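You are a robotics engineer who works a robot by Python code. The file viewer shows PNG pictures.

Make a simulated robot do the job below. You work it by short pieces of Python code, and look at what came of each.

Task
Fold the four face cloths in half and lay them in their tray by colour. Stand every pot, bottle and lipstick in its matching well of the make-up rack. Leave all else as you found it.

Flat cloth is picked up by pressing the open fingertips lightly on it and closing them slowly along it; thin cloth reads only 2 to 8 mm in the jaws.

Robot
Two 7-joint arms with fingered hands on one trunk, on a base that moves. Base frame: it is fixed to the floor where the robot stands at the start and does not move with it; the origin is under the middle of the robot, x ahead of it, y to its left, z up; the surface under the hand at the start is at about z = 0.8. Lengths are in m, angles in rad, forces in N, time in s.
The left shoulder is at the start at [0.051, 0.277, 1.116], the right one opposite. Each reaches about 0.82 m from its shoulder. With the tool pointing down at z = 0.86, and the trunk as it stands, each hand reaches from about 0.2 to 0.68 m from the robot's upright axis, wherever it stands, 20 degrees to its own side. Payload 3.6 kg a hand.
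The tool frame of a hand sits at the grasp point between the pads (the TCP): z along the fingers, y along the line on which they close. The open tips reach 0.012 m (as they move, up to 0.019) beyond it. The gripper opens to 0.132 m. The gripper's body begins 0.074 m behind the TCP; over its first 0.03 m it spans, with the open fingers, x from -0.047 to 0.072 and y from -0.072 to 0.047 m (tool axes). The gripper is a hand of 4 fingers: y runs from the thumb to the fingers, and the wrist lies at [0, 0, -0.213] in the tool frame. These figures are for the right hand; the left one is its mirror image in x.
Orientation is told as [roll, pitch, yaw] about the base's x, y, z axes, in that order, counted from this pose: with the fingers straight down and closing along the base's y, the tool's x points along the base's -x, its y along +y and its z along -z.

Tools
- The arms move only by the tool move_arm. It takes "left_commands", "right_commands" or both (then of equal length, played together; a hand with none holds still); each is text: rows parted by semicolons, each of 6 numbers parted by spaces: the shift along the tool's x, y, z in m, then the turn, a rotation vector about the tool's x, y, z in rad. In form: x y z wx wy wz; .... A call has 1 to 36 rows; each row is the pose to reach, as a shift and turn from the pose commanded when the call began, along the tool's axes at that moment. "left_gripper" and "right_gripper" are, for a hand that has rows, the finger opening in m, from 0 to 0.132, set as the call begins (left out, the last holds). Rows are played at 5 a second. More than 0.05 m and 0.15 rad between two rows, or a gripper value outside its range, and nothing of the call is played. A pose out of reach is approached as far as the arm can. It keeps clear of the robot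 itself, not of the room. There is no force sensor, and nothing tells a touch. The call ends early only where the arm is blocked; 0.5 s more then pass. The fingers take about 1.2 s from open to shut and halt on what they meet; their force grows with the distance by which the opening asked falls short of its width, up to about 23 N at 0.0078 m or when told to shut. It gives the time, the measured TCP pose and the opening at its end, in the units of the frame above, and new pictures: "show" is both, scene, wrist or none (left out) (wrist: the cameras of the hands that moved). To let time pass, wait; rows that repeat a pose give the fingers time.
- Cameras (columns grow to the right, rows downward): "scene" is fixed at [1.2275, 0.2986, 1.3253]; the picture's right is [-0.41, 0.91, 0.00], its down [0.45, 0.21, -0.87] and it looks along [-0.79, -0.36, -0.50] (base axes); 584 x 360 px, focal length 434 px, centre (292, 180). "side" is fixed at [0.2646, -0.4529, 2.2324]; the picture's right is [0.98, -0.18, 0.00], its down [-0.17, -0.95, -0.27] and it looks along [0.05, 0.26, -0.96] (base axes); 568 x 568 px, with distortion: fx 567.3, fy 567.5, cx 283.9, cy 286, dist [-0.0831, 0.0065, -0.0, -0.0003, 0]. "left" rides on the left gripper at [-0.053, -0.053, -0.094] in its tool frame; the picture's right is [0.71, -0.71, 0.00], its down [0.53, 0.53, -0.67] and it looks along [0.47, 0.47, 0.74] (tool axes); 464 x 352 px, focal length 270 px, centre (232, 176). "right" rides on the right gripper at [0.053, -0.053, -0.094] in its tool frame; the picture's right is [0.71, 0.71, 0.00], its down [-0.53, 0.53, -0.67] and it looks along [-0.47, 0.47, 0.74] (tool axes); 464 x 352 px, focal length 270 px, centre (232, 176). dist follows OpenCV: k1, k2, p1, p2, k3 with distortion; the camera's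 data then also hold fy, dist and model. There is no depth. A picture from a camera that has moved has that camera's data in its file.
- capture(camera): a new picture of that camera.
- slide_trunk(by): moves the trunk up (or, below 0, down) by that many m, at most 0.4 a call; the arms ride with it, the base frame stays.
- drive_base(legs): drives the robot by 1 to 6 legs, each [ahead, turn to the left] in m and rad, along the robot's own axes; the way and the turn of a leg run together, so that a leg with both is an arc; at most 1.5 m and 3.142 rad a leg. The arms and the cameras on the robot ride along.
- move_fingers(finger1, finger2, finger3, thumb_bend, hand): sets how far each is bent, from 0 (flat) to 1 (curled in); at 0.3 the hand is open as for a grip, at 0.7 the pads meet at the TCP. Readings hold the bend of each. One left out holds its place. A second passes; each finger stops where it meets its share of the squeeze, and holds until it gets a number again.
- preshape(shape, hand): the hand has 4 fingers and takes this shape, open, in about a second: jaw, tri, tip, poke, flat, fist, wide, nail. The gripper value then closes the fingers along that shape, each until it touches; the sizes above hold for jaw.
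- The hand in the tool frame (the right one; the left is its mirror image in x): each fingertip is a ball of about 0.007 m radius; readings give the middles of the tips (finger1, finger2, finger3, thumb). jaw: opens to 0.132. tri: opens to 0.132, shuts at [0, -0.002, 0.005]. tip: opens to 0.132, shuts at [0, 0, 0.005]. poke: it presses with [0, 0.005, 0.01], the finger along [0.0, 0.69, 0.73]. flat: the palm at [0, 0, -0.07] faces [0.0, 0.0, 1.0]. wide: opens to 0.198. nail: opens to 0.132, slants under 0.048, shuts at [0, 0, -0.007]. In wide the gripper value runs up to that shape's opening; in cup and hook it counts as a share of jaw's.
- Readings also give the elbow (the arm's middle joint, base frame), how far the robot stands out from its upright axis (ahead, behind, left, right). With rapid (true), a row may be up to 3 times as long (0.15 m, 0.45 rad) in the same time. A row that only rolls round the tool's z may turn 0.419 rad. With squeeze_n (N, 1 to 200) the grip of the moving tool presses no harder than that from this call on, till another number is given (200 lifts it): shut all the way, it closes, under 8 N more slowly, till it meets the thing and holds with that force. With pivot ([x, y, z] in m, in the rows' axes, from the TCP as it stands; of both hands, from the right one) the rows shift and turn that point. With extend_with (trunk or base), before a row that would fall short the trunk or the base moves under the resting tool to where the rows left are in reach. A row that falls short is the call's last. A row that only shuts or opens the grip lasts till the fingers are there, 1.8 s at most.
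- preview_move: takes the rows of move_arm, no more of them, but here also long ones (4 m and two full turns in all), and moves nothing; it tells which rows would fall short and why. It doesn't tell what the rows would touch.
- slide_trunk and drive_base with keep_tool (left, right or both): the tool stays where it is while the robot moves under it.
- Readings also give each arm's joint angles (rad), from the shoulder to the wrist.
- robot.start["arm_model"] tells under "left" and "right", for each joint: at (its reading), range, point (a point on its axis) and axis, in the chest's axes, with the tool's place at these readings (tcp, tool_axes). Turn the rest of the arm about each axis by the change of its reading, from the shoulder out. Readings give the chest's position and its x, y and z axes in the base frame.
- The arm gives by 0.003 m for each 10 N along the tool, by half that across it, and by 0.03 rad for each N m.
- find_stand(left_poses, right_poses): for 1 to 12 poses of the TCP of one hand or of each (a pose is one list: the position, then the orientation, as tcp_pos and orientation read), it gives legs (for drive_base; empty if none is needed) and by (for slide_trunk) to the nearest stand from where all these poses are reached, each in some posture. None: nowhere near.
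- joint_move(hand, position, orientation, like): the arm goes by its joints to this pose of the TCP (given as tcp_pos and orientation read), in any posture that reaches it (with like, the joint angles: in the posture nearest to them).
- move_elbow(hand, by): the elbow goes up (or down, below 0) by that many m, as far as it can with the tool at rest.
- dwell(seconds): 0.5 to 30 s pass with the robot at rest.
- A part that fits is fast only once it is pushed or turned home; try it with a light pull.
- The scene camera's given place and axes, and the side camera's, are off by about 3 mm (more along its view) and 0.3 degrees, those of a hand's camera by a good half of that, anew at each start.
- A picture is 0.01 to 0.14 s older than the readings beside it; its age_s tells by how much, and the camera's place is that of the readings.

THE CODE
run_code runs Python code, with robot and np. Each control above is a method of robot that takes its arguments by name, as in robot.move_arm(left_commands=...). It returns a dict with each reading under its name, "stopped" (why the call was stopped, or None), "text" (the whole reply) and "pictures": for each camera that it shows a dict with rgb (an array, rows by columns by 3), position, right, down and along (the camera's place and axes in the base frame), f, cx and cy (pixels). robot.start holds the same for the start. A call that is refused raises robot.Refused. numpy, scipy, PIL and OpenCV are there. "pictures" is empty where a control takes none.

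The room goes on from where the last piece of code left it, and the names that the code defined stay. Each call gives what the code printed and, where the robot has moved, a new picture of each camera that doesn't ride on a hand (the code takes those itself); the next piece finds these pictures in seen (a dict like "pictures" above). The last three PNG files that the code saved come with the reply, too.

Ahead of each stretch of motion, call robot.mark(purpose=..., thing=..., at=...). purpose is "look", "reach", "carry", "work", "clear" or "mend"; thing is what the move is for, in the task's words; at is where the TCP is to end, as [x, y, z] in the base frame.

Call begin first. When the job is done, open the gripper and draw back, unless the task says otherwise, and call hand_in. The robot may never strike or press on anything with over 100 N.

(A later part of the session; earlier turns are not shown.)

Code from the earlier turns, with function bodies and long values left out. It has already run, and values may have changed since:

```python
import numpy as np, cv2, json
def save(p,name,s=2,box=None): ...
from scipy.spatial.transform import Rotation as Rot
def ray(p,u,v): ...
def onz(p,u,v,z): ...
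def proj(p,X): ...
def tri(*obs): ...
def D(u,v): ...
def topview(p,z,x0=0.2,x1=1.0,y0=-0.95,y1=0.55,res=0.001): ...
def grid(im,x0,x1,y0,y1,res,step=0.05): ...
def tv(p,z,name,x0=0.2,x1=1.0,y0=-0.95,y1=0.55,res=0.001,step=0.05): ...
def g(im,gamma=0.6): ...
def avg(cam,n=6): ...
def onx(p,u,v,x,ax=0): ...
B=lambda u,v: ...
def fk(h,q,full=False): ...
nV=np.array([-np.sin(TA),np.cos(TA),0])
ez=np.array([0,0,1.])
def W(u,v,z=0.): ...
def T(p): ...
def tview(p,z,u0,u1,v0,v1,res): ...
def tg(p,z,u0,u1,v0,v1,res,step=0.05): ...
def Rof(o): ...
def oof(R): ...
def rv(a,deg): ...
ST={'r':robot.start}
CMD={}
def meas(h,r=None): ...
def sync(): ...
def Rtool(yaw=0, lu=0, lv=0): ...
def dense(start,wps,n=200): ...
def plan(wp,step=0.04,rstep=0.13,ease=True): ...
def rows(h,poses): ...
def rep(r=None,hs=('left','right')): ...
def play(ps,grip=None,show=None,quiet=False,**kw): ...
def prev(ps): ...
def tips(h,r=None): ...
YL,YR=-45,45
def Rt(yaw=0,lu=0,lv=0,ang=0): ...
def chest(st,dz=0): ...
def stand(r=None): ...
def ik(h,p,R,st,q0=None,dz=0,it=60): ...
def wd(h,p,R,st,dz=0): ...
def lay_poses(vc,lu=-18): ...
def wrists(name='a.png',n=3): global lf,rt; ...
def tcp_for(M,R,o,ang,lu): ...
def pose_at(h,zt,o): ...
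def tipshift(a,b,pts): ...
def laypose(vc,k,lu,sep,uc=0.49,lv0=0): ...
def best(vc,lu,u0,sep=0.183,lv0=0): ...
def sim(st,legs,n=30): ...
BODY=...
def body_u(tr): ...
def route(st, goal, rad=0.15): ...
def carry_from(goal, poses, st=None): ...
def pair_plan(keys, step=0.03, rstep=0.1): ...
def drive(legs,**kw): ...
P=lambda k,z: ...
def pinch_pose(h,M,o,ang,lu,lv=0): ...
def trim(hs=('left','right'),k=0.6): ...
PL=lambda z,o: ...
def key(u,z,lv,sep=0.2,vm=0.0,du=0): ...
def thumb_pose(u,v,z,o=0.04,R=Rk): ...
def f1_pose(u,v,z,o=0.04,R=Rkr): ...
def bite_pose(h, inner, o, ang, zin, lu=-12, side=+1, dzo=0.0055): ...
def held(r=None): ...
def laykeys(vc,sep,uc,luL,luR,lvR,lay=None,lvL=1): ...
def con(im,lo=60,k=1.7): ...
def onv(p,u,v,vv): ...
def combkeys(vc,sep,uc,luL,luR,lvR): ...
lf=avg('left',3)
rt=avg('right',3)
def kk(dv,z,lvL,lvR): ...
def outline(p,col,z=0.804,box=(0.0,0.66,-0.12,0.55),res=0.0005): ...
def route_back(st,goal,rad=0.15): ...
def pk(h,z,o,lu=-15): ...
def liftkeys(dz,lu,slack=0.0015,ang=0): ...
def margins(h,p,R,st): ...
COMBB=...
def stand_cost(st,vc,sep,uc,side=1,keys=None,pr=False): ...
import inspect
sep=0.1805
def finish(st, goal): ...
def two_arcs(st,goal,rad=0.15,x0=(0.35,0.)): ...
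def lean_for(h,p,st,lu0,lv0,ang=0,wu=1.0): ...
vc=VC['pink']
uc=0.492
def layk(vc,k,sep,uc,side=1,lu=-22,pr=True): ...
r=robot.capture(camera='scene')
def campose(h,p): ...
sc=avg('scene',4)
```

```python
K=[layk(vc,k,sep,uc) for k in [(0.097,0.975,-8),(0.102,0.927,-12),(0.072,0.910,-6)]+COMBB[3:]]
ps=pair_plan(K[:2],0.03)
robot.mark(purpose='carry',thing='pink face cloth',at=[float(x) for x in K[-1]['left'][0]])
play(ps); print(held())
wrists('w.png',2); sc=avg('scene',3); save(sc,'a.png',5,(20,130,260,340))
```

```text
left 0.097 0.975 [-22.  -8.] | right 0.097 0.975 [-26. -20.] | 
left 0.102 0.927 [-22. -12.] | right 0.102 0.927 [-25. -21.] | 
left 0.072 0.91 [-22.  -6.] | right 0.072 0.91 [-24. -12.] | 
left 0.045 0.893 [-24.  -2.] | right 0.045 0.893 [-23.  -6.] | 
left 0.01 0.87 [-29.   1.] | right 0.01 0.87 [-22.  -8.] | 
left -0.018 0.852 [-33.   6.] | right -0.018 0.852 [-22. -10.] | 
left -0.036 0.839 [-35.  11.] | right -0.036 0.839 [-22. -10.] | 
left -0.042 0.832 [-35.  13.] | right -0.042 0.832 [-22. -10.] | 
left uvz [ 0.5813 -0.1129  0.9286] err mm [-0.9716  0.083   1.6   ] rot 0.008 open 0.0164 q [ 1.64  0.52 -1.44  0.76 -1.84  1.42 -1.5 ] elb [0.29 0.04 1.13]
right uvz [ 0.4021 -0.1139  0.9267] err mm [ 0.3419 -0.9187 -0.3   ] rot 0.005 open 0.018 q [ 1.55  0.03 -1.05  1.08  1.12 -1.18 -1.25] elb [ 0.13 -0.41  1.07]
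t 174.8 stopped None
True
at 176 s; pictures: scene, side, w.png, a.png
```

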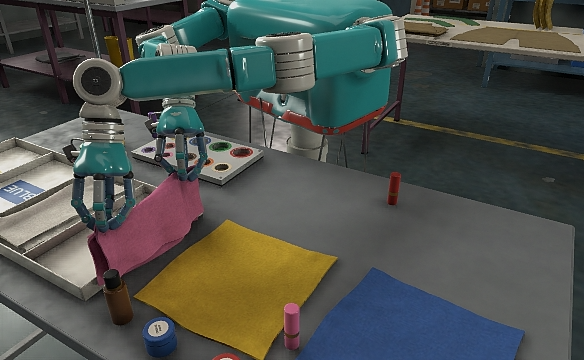

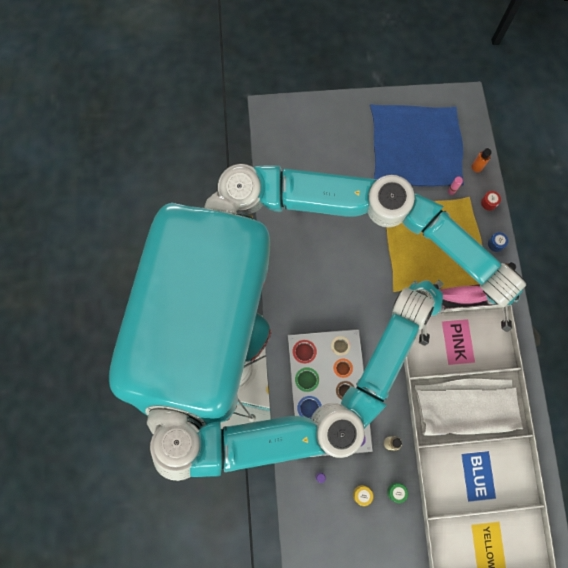

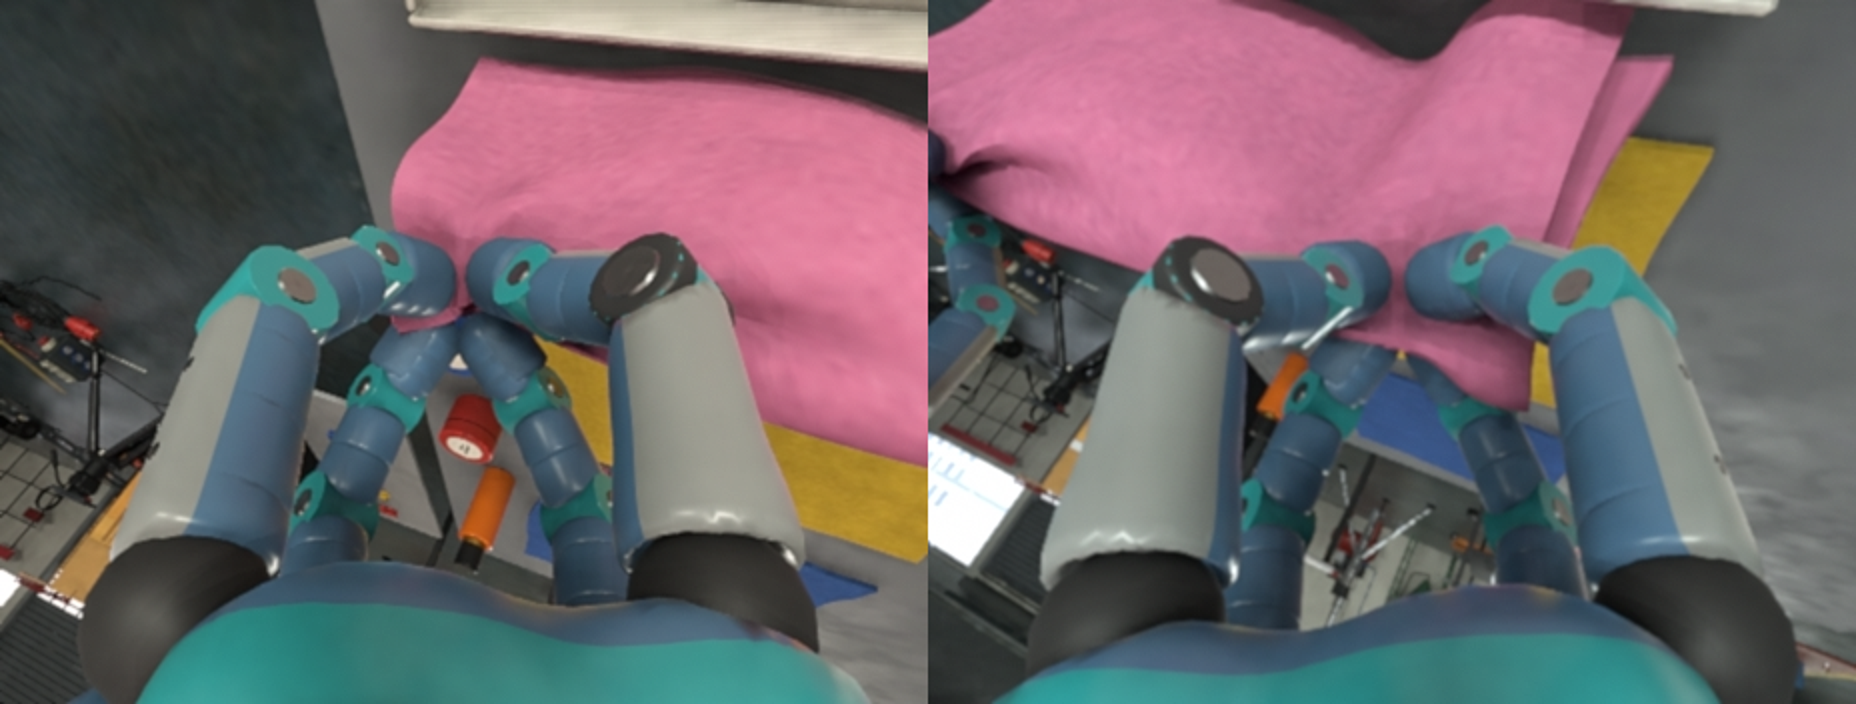

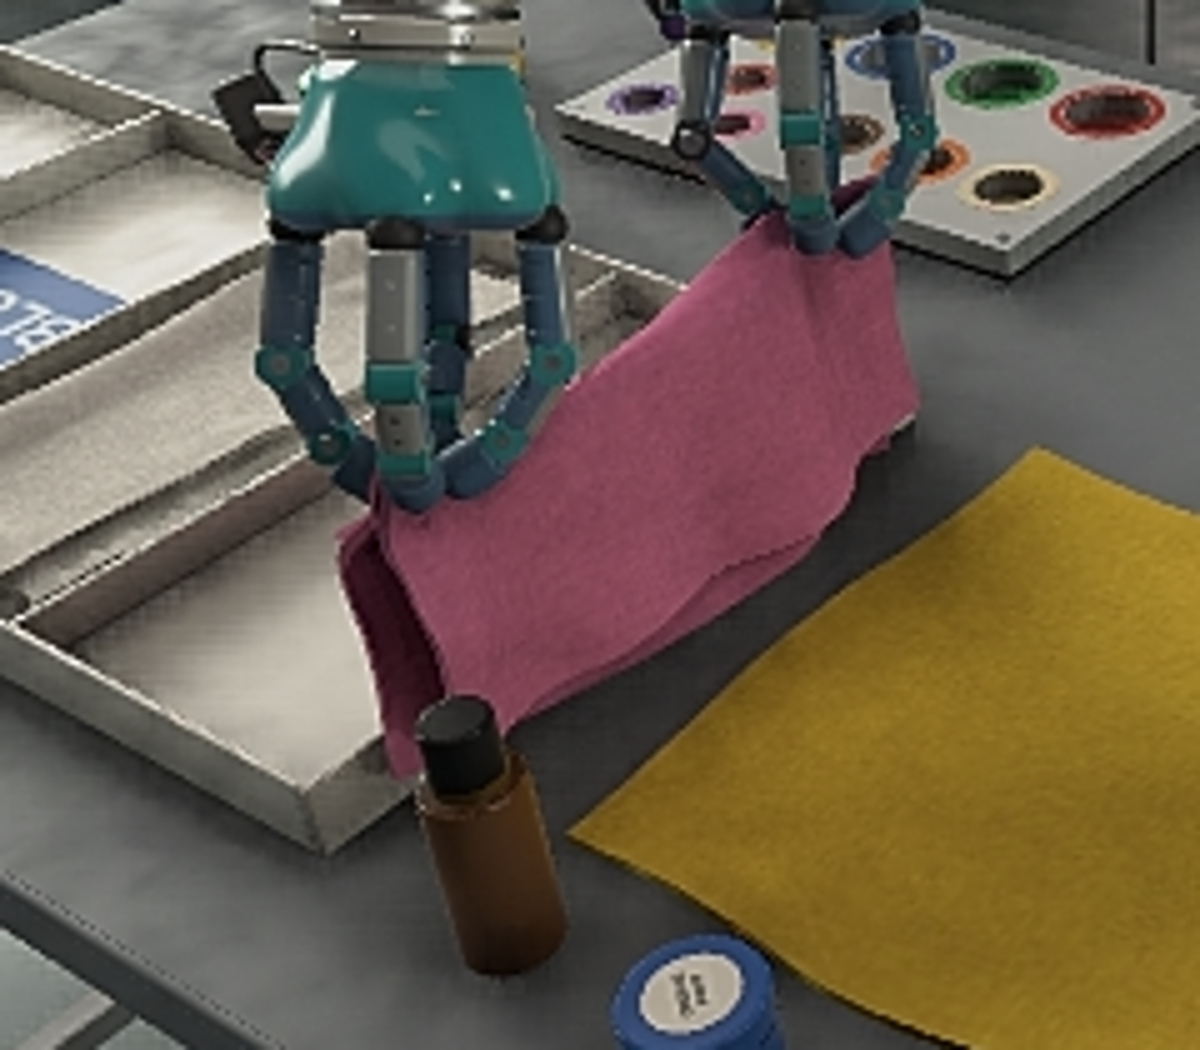

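```python
Kf=K[2:-1]+[layk(vc,(-0.040,0.829,-10),sep,uc)]
ps=pair_plan(Kf,0.02); 
play(ps); print(held())
wrists('w.png',2); sc=avg('scene',3); save(sc,'a.png',5,(0,130,240,340))
```

```text
left -0.04 0.829 [-35.  12.] | right -0.04 0.829 [-22. -10.] | 
left uvz [ 0.5821 -0.2538  0.8318] err mm [-0.1718  1.1656  2.8   ] rot 0.005 open 0.0164 q [ 1.48  0.29 -1.44  0.66 -2.02  0.87 -1.12] elb [ 0.27 -0.    1.06]
right uvz [ 0.4016 -0.2551  0.8299] err mm [-0.1419 -0.0647  0.9   ] rot 0.004 open 0.0179 q [ 1.38  0.27 -1.19  1.22  1.11 -1.2  -1.4 ] elb [ 0.12 -0.5   1.04]
t 178.4 stopped None
True
at 178 s; pictures: scene, side, w.png, a.png
```

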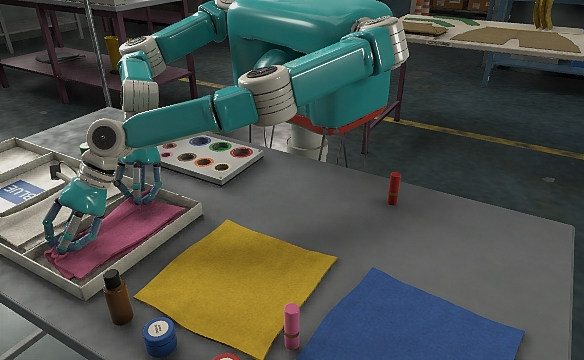

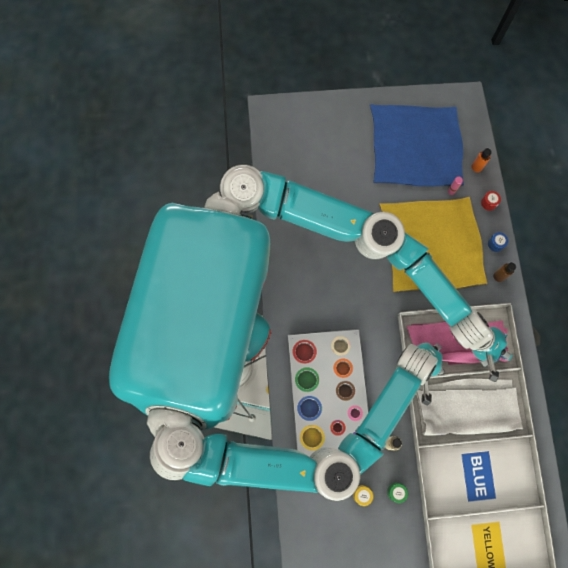

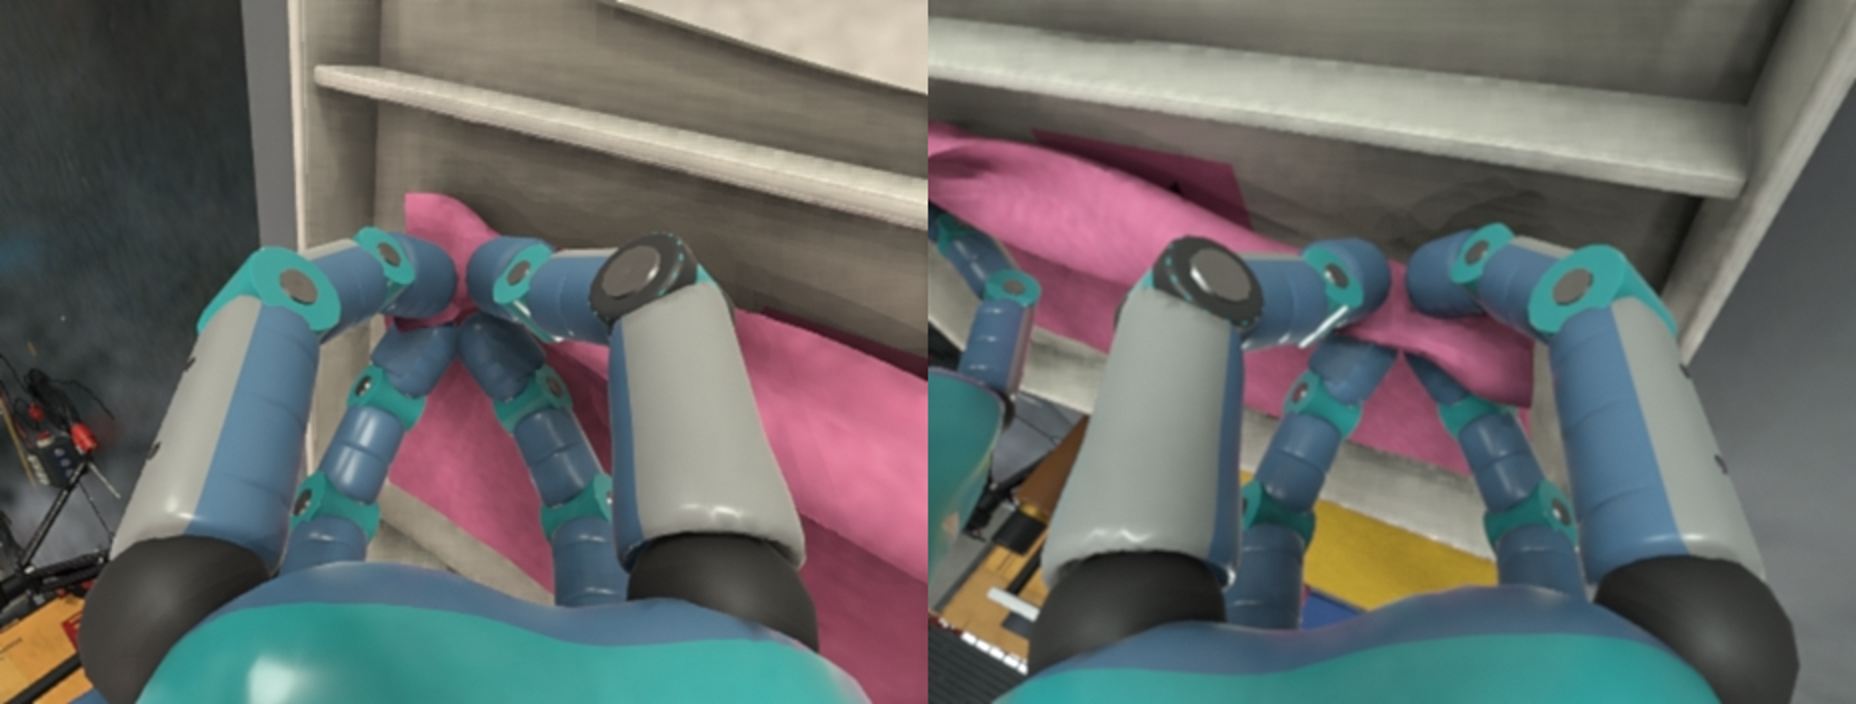

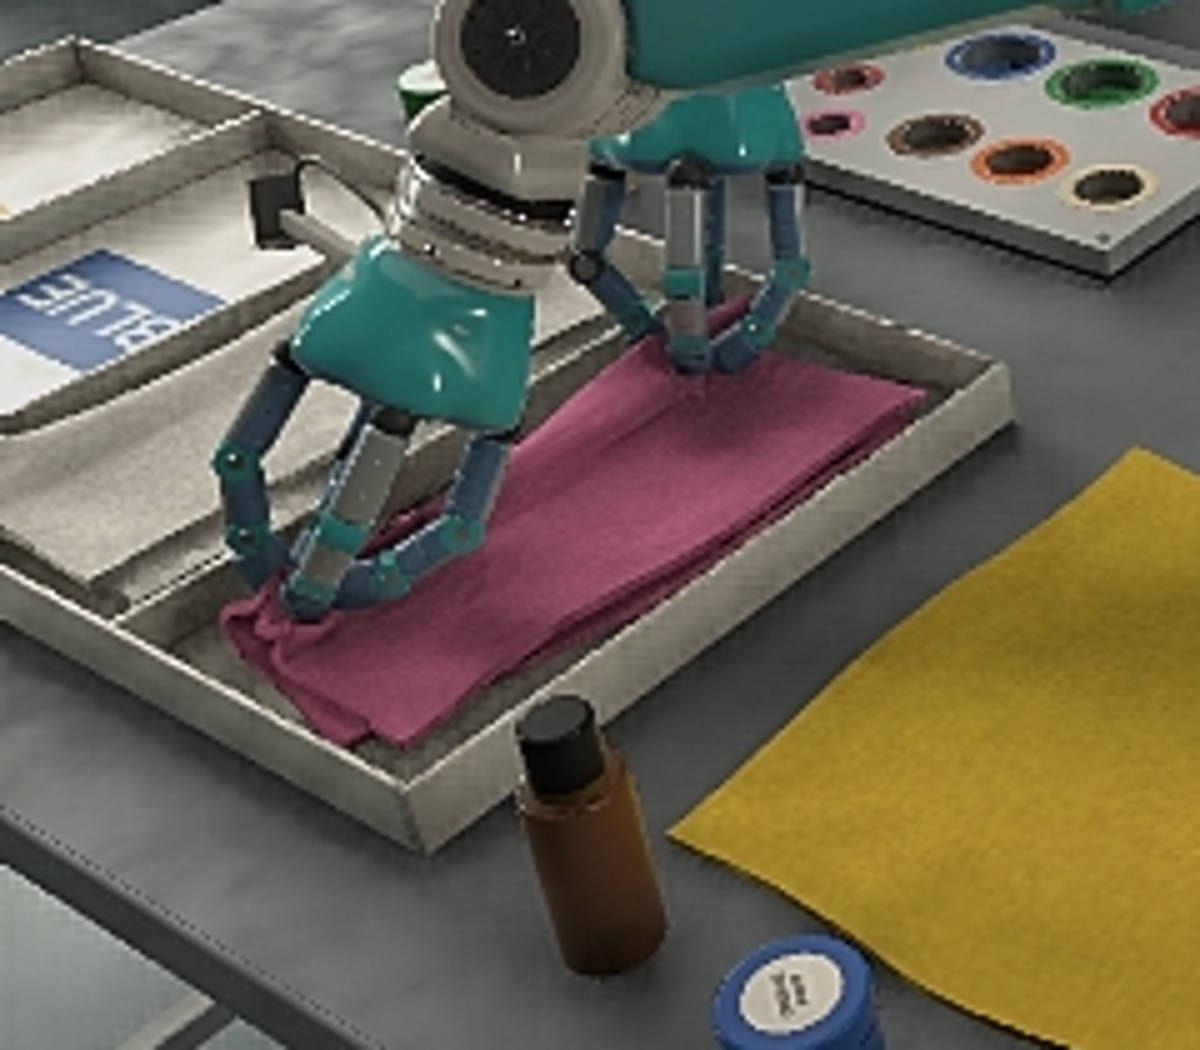

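```python
robot.mark(purpose='clear',thing='pink face cloth',at=[float(x) for x in W(0.55,vc-0.03,0.96)])
c={h:CMD[h] for h in CMD}
up={'left':(W(0.535,vc+0.0,0.965),Rt(YL,-26,0)),'right':(W(0.365,vc+0.0,0.965),Rt(YR,-20,0))}
ps={}
for h in c:
    p,R=c[h]; a=[(p-0.002*nV,R),(p-0.004*nV,R),(p-0.006*nV+0.006*ez,R),(p-0.007*nV+0.02*ez,R),(p-0.007*nV+0.04*ez,R)]
    ps[h]=a
keep=dict(CMD)
for h in c: CMD[h]=ps[h][-1]
p2=plan({h:[up[h]] for h in up},0.035,ease=False); CMD.update(keep)
for h in c: ps[h]+=p2[h]
prev(ps)
play(ps,grip={'left':0.036,'right':0.036})
sc=avg('scene',3); save(sc,'a.png',5,(0,130,240,340)); sd=avg('side',3); save(tg(sd,0.81,0.30,0.68,-0.50,-0.10,0.0004),'b.png',1)
```

```text
every row is in reach
left fingertips at the last pose, as now bent (base frame): [[0.797, -0.302, 0.966], [0.798, -0.288, 0.966], [0.786, -0.287, 0.962], [0.783, -0.302, 0.96]]
right fingertips at the last pose, as now bent (base frame): [[0.614, -0.285, 0.96], [0.616, -0.27, 0.959], [0.63, -0.272, 0.965], [0.629, -0.288, 0.965]]
left uvz [ 0.5356 -0.2154  0.9683] err mm [ 0.627  -0.3576  3.3   ] rot 0.003 open 0.0368 q [ 1.71  0.49 -1.39  0.94 -1.81  1.36 -1.23] elb [0.28 0.03 1.16]
right uvz [ 0.365  -0.2149  0.966 ] err mm [0.0379 0.1018 1.    ] rot 0.007 open 0.0367 q [ 1.67  0.22 -1.11  1.27  1.24 -1.56 -1.29] elb [ 0.13 -0.45  1.12]
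t 180.6 stopped None
at 181 s; pictures: scene, side, a.png, b.png
```

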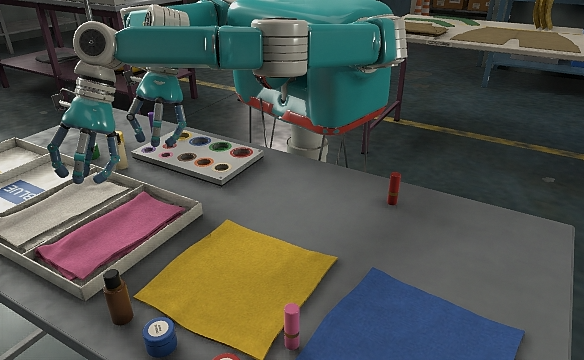

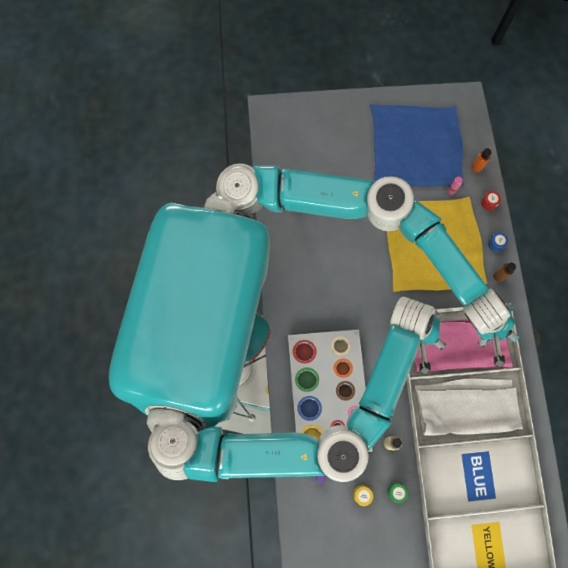

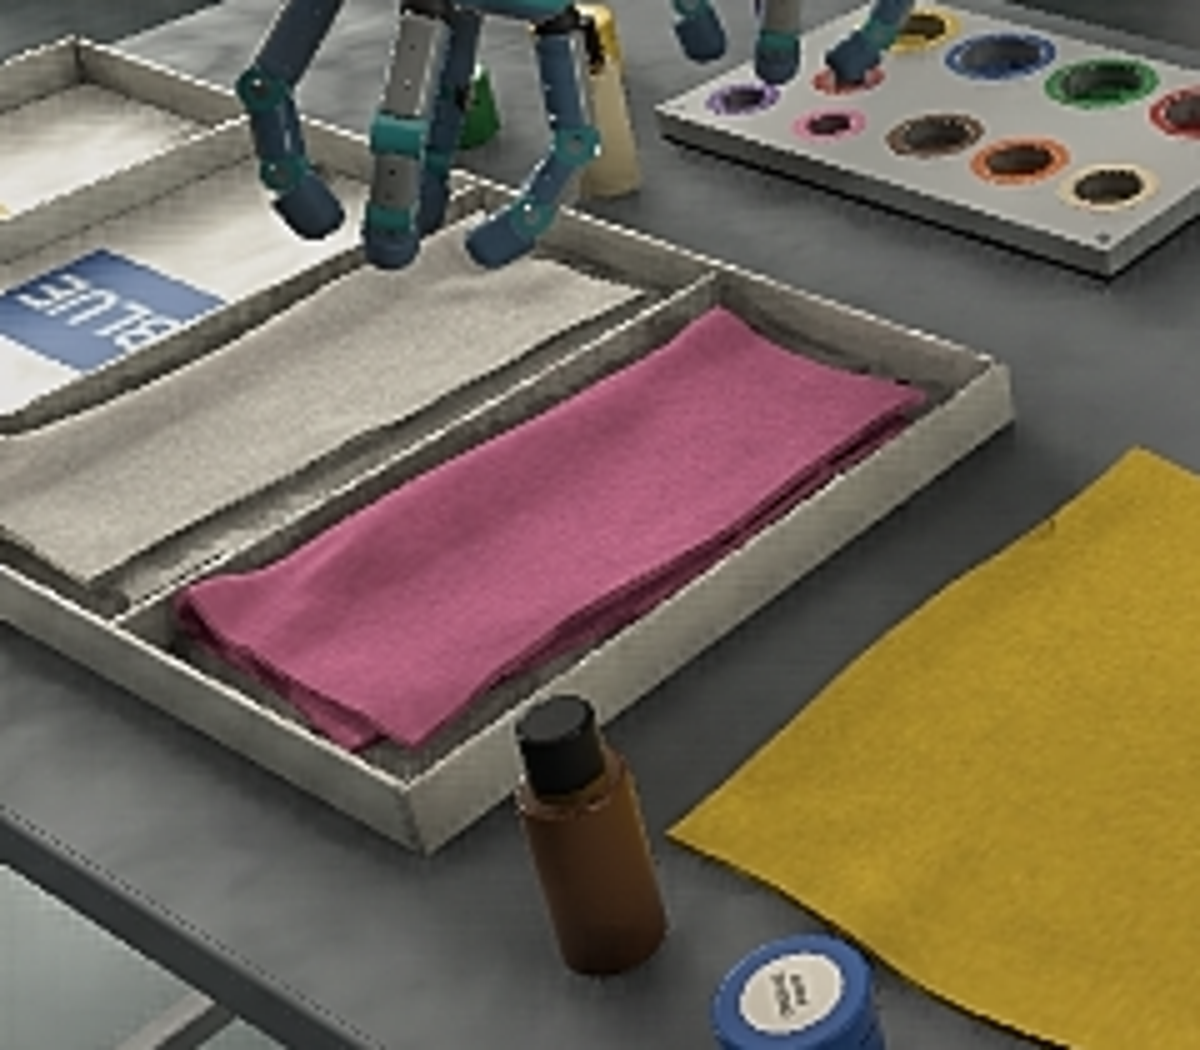

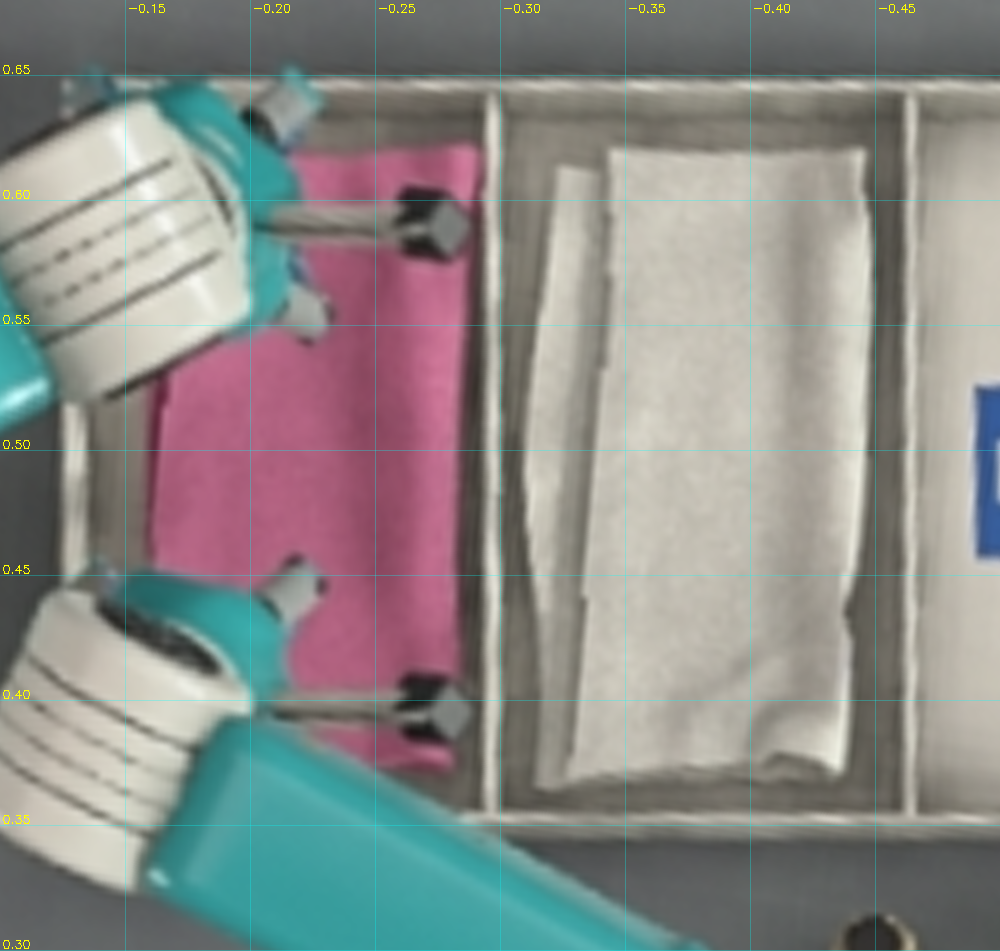

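```python
st=stand()
def rel(p,st):
    d=np.array(p[:2])-st[:2]; h=np.radians(st[2]); return np.array([d[0]*np.cos(h)+d[1]*np.sin(h),-d[0]*np.sin(h)+d[1]*np.cos(h)])
for px in [(325,133),(245,100),(385,108),(300,127)]:
    print(px,[rel(T(onz(sc,*px,z)),st).round(3) for z in (0.875,0.89)])
print(BODY, ST['r']['text'][-900:])
def pinchcost(st,M,lus,ang=0):
    out=[]
    for h in M:
        p,R=pinch_pose(h,W(*M[h],0.807),0.092,ang,lus[h]); out+=list(margins(h,p,R,st))
    return np.array(out)
M={'left':(0.548,0.054),'right':(0.375,0.054)}
for s in [(-0.12,0.09,-14),(-0.12,0.07,-14),(-0.12,0.05,-10),(-0.12,0.11,-18),(-0.12,0.07,-18),(-0.12,0.13,-14),(-0.14,0.09,-14)]:
    print(s,pinchcost(np.array(s),M,{'left':-26,'right':-20}).round(3),rel((0.107,0.204),np.array(s)).round(3))
```

```text
(325, 133) [array([0.089, 0.151]), array([0.115, 0.174])]
(245, 100) [array([ 0.086, -0.188]), array([ 0.112, -0.154])]
(385, 108) [array([-0.171,  0.146]), array([-0.137,  0.169])]
(300, 127) [array([0.109, 0.079]), array([0.134, 0.104])]
[[ 0.064   0.    ]
 [ 0.0585  0.026 ]
 [ 0.0428  0.0475]
 [ 0.0198  0.0609]
 [-0.0066  0.0637]
 [-0.0319  0.0555]
 [-0.0517  0.0377]
 [-0.0626  0.0134]
 [-0.0626 -0.0132]
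 [-0.0518 -0.0375]
 [-0.0321 -0.0554]
 [-0.0068 -0.0636]
 [ 0.0196 -0.0609]
 [ 0.0427 -0.0477]
 [ 0.0584 -0.0262]
 [ 0.064  -0.0002]
 [ 0.085   0.07  ]
 [ 0.085  -0.07  ]
 [ 0.035   0.17  ]
 [ 0.035  -0.17  ]
 [-0.06    0.16  ]
 [-0.06   -0.16  ]] ]]
left_joint angles: [1.714, 0.487, -1.388, 0.937, -1.808, 1.363, -1.23]
left_elbow: [0.5617, -0.029, 1.156]
right_tcp_pos: [0.6215, -0.278, 0.966]
right_orientation: [-0.245, -0.244, 0.718]
right_opening: 0.0367
right_shape: jaw
right_bend: [0.59, 0.59, 0.59, 0.59]
right_fingertips: [[0.0253, -0.0003, 0.0048], [-0.0002, 0.0247, 0.0057], [-0.0248, 0.0001, 0.0045], [0.0001, -0.025, 0.0042]]
right_joint angles: [1.669, 0.22, -1.11, 1.272, 1.237, -1.559, -1.293]
right_elbow: [0.366, -0.4919, 1.1223]
left joints allow a turn about the tool's z of: [1.745, -4.363]
right joints allow a turn about the tool's z of: [4.538, -1.745]
trunk travel left (down, up): [-0.371, 0.304]
robot x, y, heading: [0.1183, -0.1542, -0.395]
stands out: [0.715, 0.258, 0.36, 0.348]
chest position: [0.1285, -0.1636, 1.0928]
chest axes: [[0.9233, -0.3804, -0.0528], [0.3809, 0.9246, 0.0001], [0.0488, -0.0202, 0.9986]]
(-0.12, 0.09, -14) [0.011 0.074 0.046 0.012] [0.193 0.166]
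(-0.12, 0.07, -14) [ 0.021  0.093  0.037 -0.003] [0.188 0.185]
(-0.12, 0.05, -10) [0.011 0.073 0.043 0.006] [0.197 0.191]
(-0.12, 0.11, -18) [0.02  0.093 0.038 0.002] [0.187 0.16 ]
(-0.12, 0.07, -18) [ 0.04   0.127  0.021 -0.03 ] [0.174 0.198]
(-0.12, 0.13, -14) [-0.011  0.023  0.063  0.041] [0.202 0.127]
(-0.14, 0.09, -14) [-0.006  0.051  0.028  0.   ] [0.212 0.17 ]
at 181 s; pictures: none, as the robot has not moved
```

```python
goal=np.array([-0.115,0.085,-14.])
robot.mark(purpose='reach',thing='yellow face cloth',at=[float(x) for x in W(0.58,0.054,0.83)])
print(sim(stand(),[[-0.12,-1.0],[-0.24,0],[0.2,1.05]])[[29,59,89]].round(3))
drive([[-0.12,-1.0]])
wrists('w.png',3)
```

```text
[[ -0.229  -0.06  -74.228]
 [ -0.294   0.171 -74.228]
 [ -0.157   0.038 -14.067]]
stand [ -0.1836  -0.0552 -73.0244] stopped None t 184.1 chest [0.0925, -0.0742, 1.0933]
at 184 s; pictures: scene, side, w.png
```

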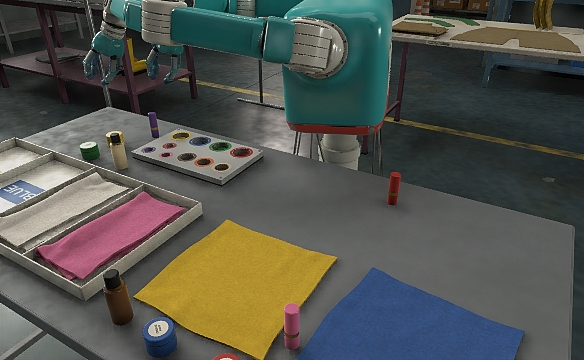

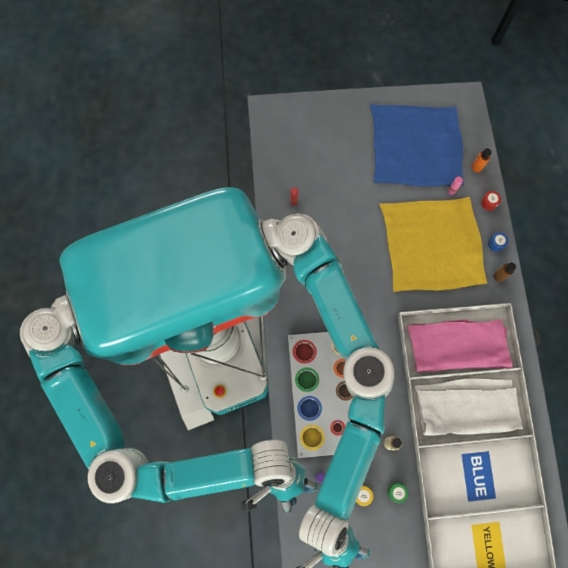

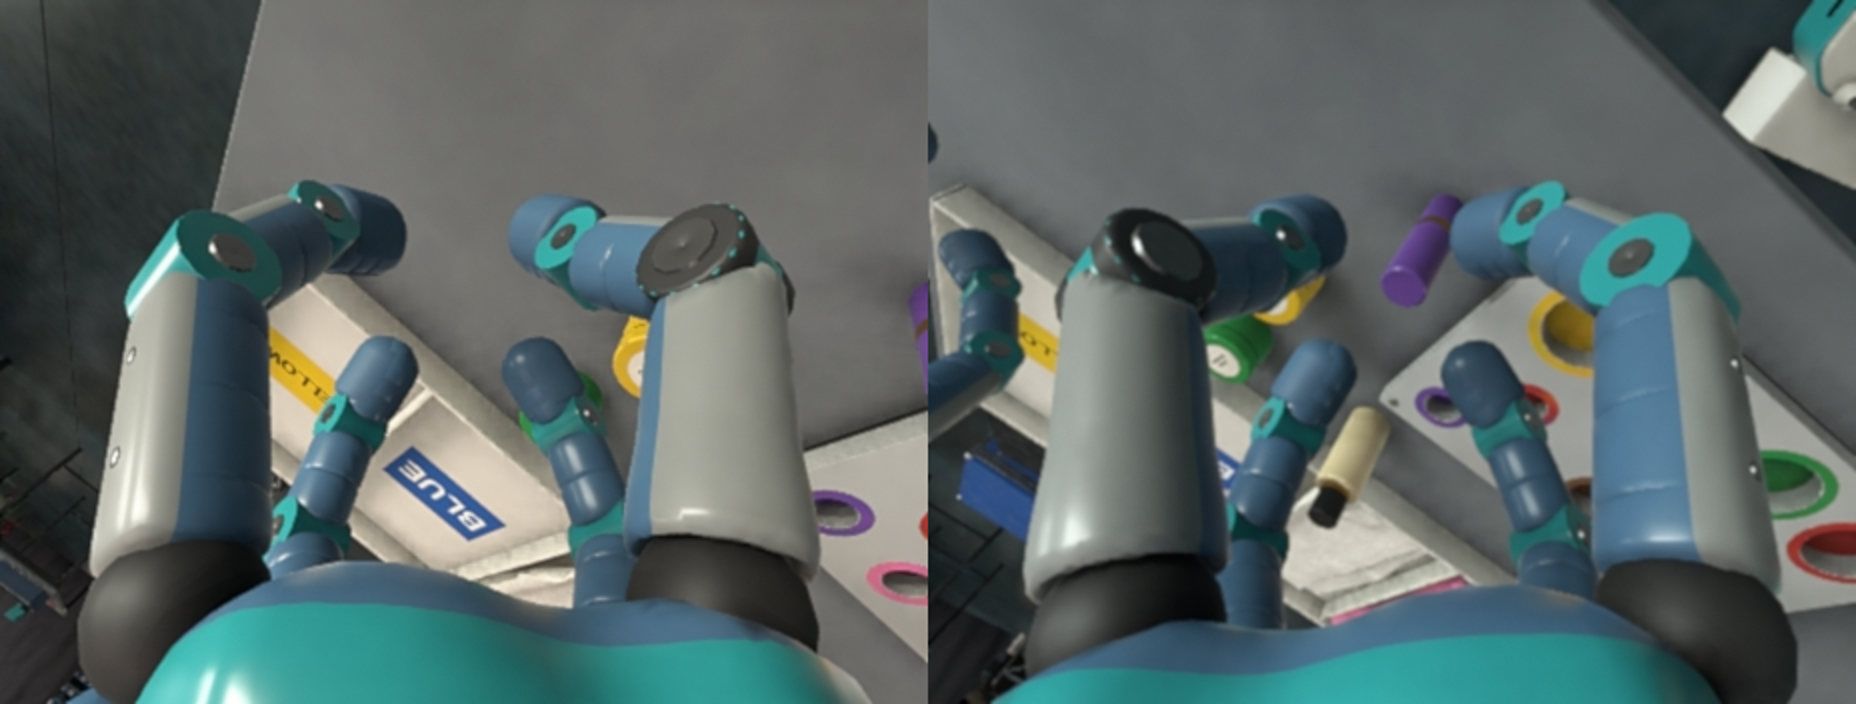

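```python
l2=finish(stand(),goal+np.array([0.005,0.045,0])); print(np.round(l2,3)); print(sim(stand(),l2)[[29,39,49,59]].round(3))
drive([l2[0]])
wrists('w.png',2)
st=stand()
for a in (0.16,0.18,0.2,0.22): print(a,sim(st,[[a,np.radians(goal[2]-st[2])]])[-1].round(3))
```

```text
[[-0.376  0.   ]
 [ 0.264  1.03 ]]
[[ -0.293   0.304 -73.024]
 [ -0.254   0.226 -53.35 ]
 [ -0.19    0.165 -33.675]
 [ -0.11    0.13  -14.   ]]
stand [ -0.2952   0.3028 -72.6233] stopped None t 187.0 chest [0.0173, 0.2897, 1.0926]
0.16 [ -0.184   0.198 -14.   ]
0.18 [ -0.17    0.185 -14.   ]
0.2 [ -0.156   0.171 -14.   ]
0.22 [ -0.142   0.158 -14.   ]
at 187 s; pictures: scene, side, w.png
```

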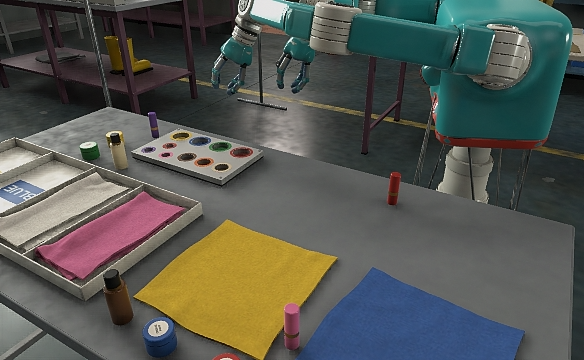

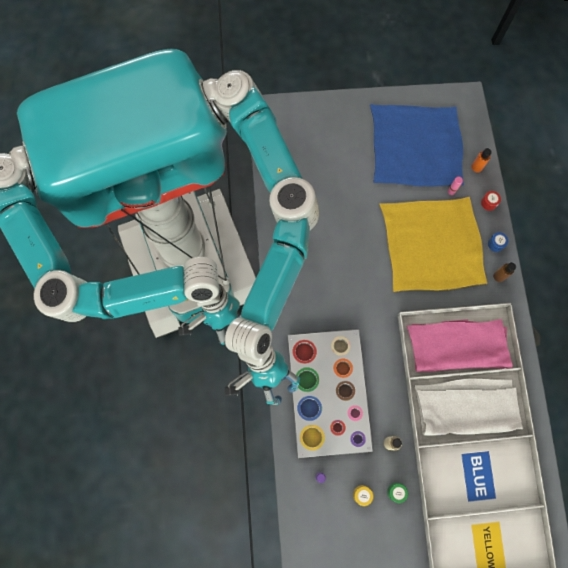

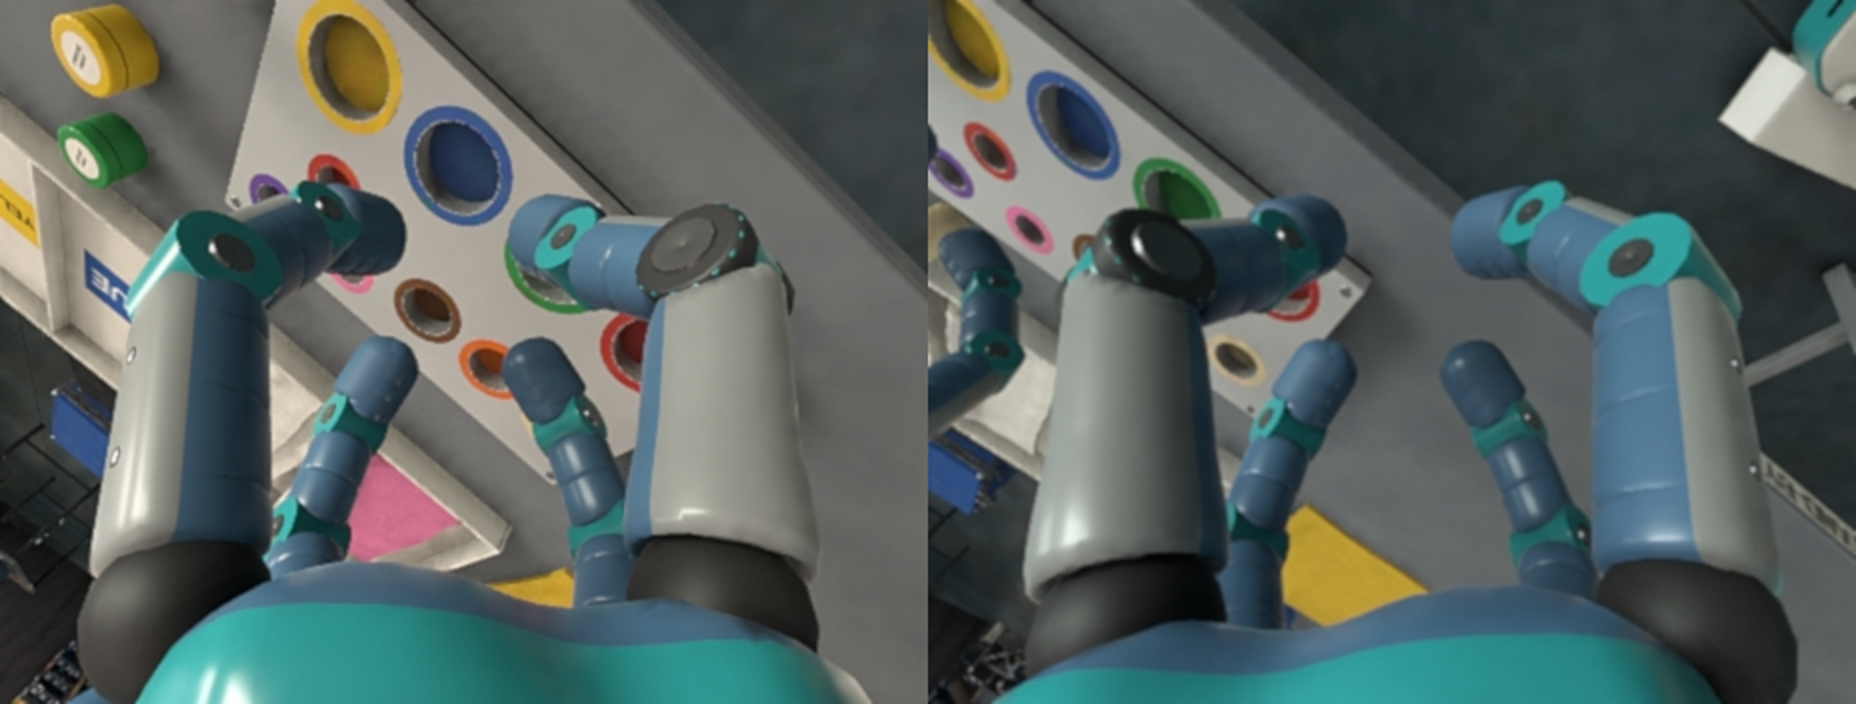

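```python
wrists('w.png',6); lfR,rtR=lf,rt
save(rt,'a.png',8,(384,100,464,290))
for px in [(448,137),(457,132),(453,134)]: print(px,T(onz(rt,*px,0.0)).round(3))
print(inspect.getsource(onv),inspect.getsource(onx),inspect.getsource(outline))
save(tg(lfR,0.823,0.04,0.32,-0.62,-0.13,0.0003,0.02),'b.png',1)
```

```text
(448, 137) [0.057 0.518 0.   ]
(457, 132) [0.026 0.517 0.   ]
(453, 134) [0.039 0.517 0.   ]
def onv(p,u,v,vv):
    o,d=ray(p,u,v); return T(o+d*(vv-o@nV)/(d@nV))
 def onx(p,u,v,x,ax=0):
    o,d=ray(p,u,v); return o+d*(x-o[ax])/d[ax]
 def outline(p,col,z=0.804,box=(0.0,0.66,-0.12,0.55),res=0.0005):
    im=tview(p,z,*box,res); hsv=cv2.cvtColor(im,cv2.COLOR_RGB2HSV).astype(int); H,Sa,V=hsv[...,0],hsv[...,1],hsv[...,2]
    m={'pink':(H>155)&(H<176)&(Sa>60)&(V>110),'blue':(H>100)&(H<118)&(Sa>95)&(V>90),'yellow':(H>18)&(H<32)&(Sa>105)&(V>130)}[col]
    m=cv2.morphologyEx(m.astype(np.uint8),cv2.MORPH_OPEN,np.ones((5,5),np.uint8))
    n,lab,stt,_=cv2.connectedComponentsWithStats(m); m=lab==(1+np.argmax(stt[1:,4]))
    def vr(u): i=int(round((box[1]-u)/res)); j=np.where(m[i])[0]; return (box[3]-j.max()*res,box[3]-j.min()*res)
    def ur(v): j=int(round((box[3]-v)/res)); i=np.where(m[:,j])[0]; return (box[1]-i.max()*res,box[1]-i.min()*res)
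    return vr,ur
at 187 s; pictures: w.png, a.png, b.png
```

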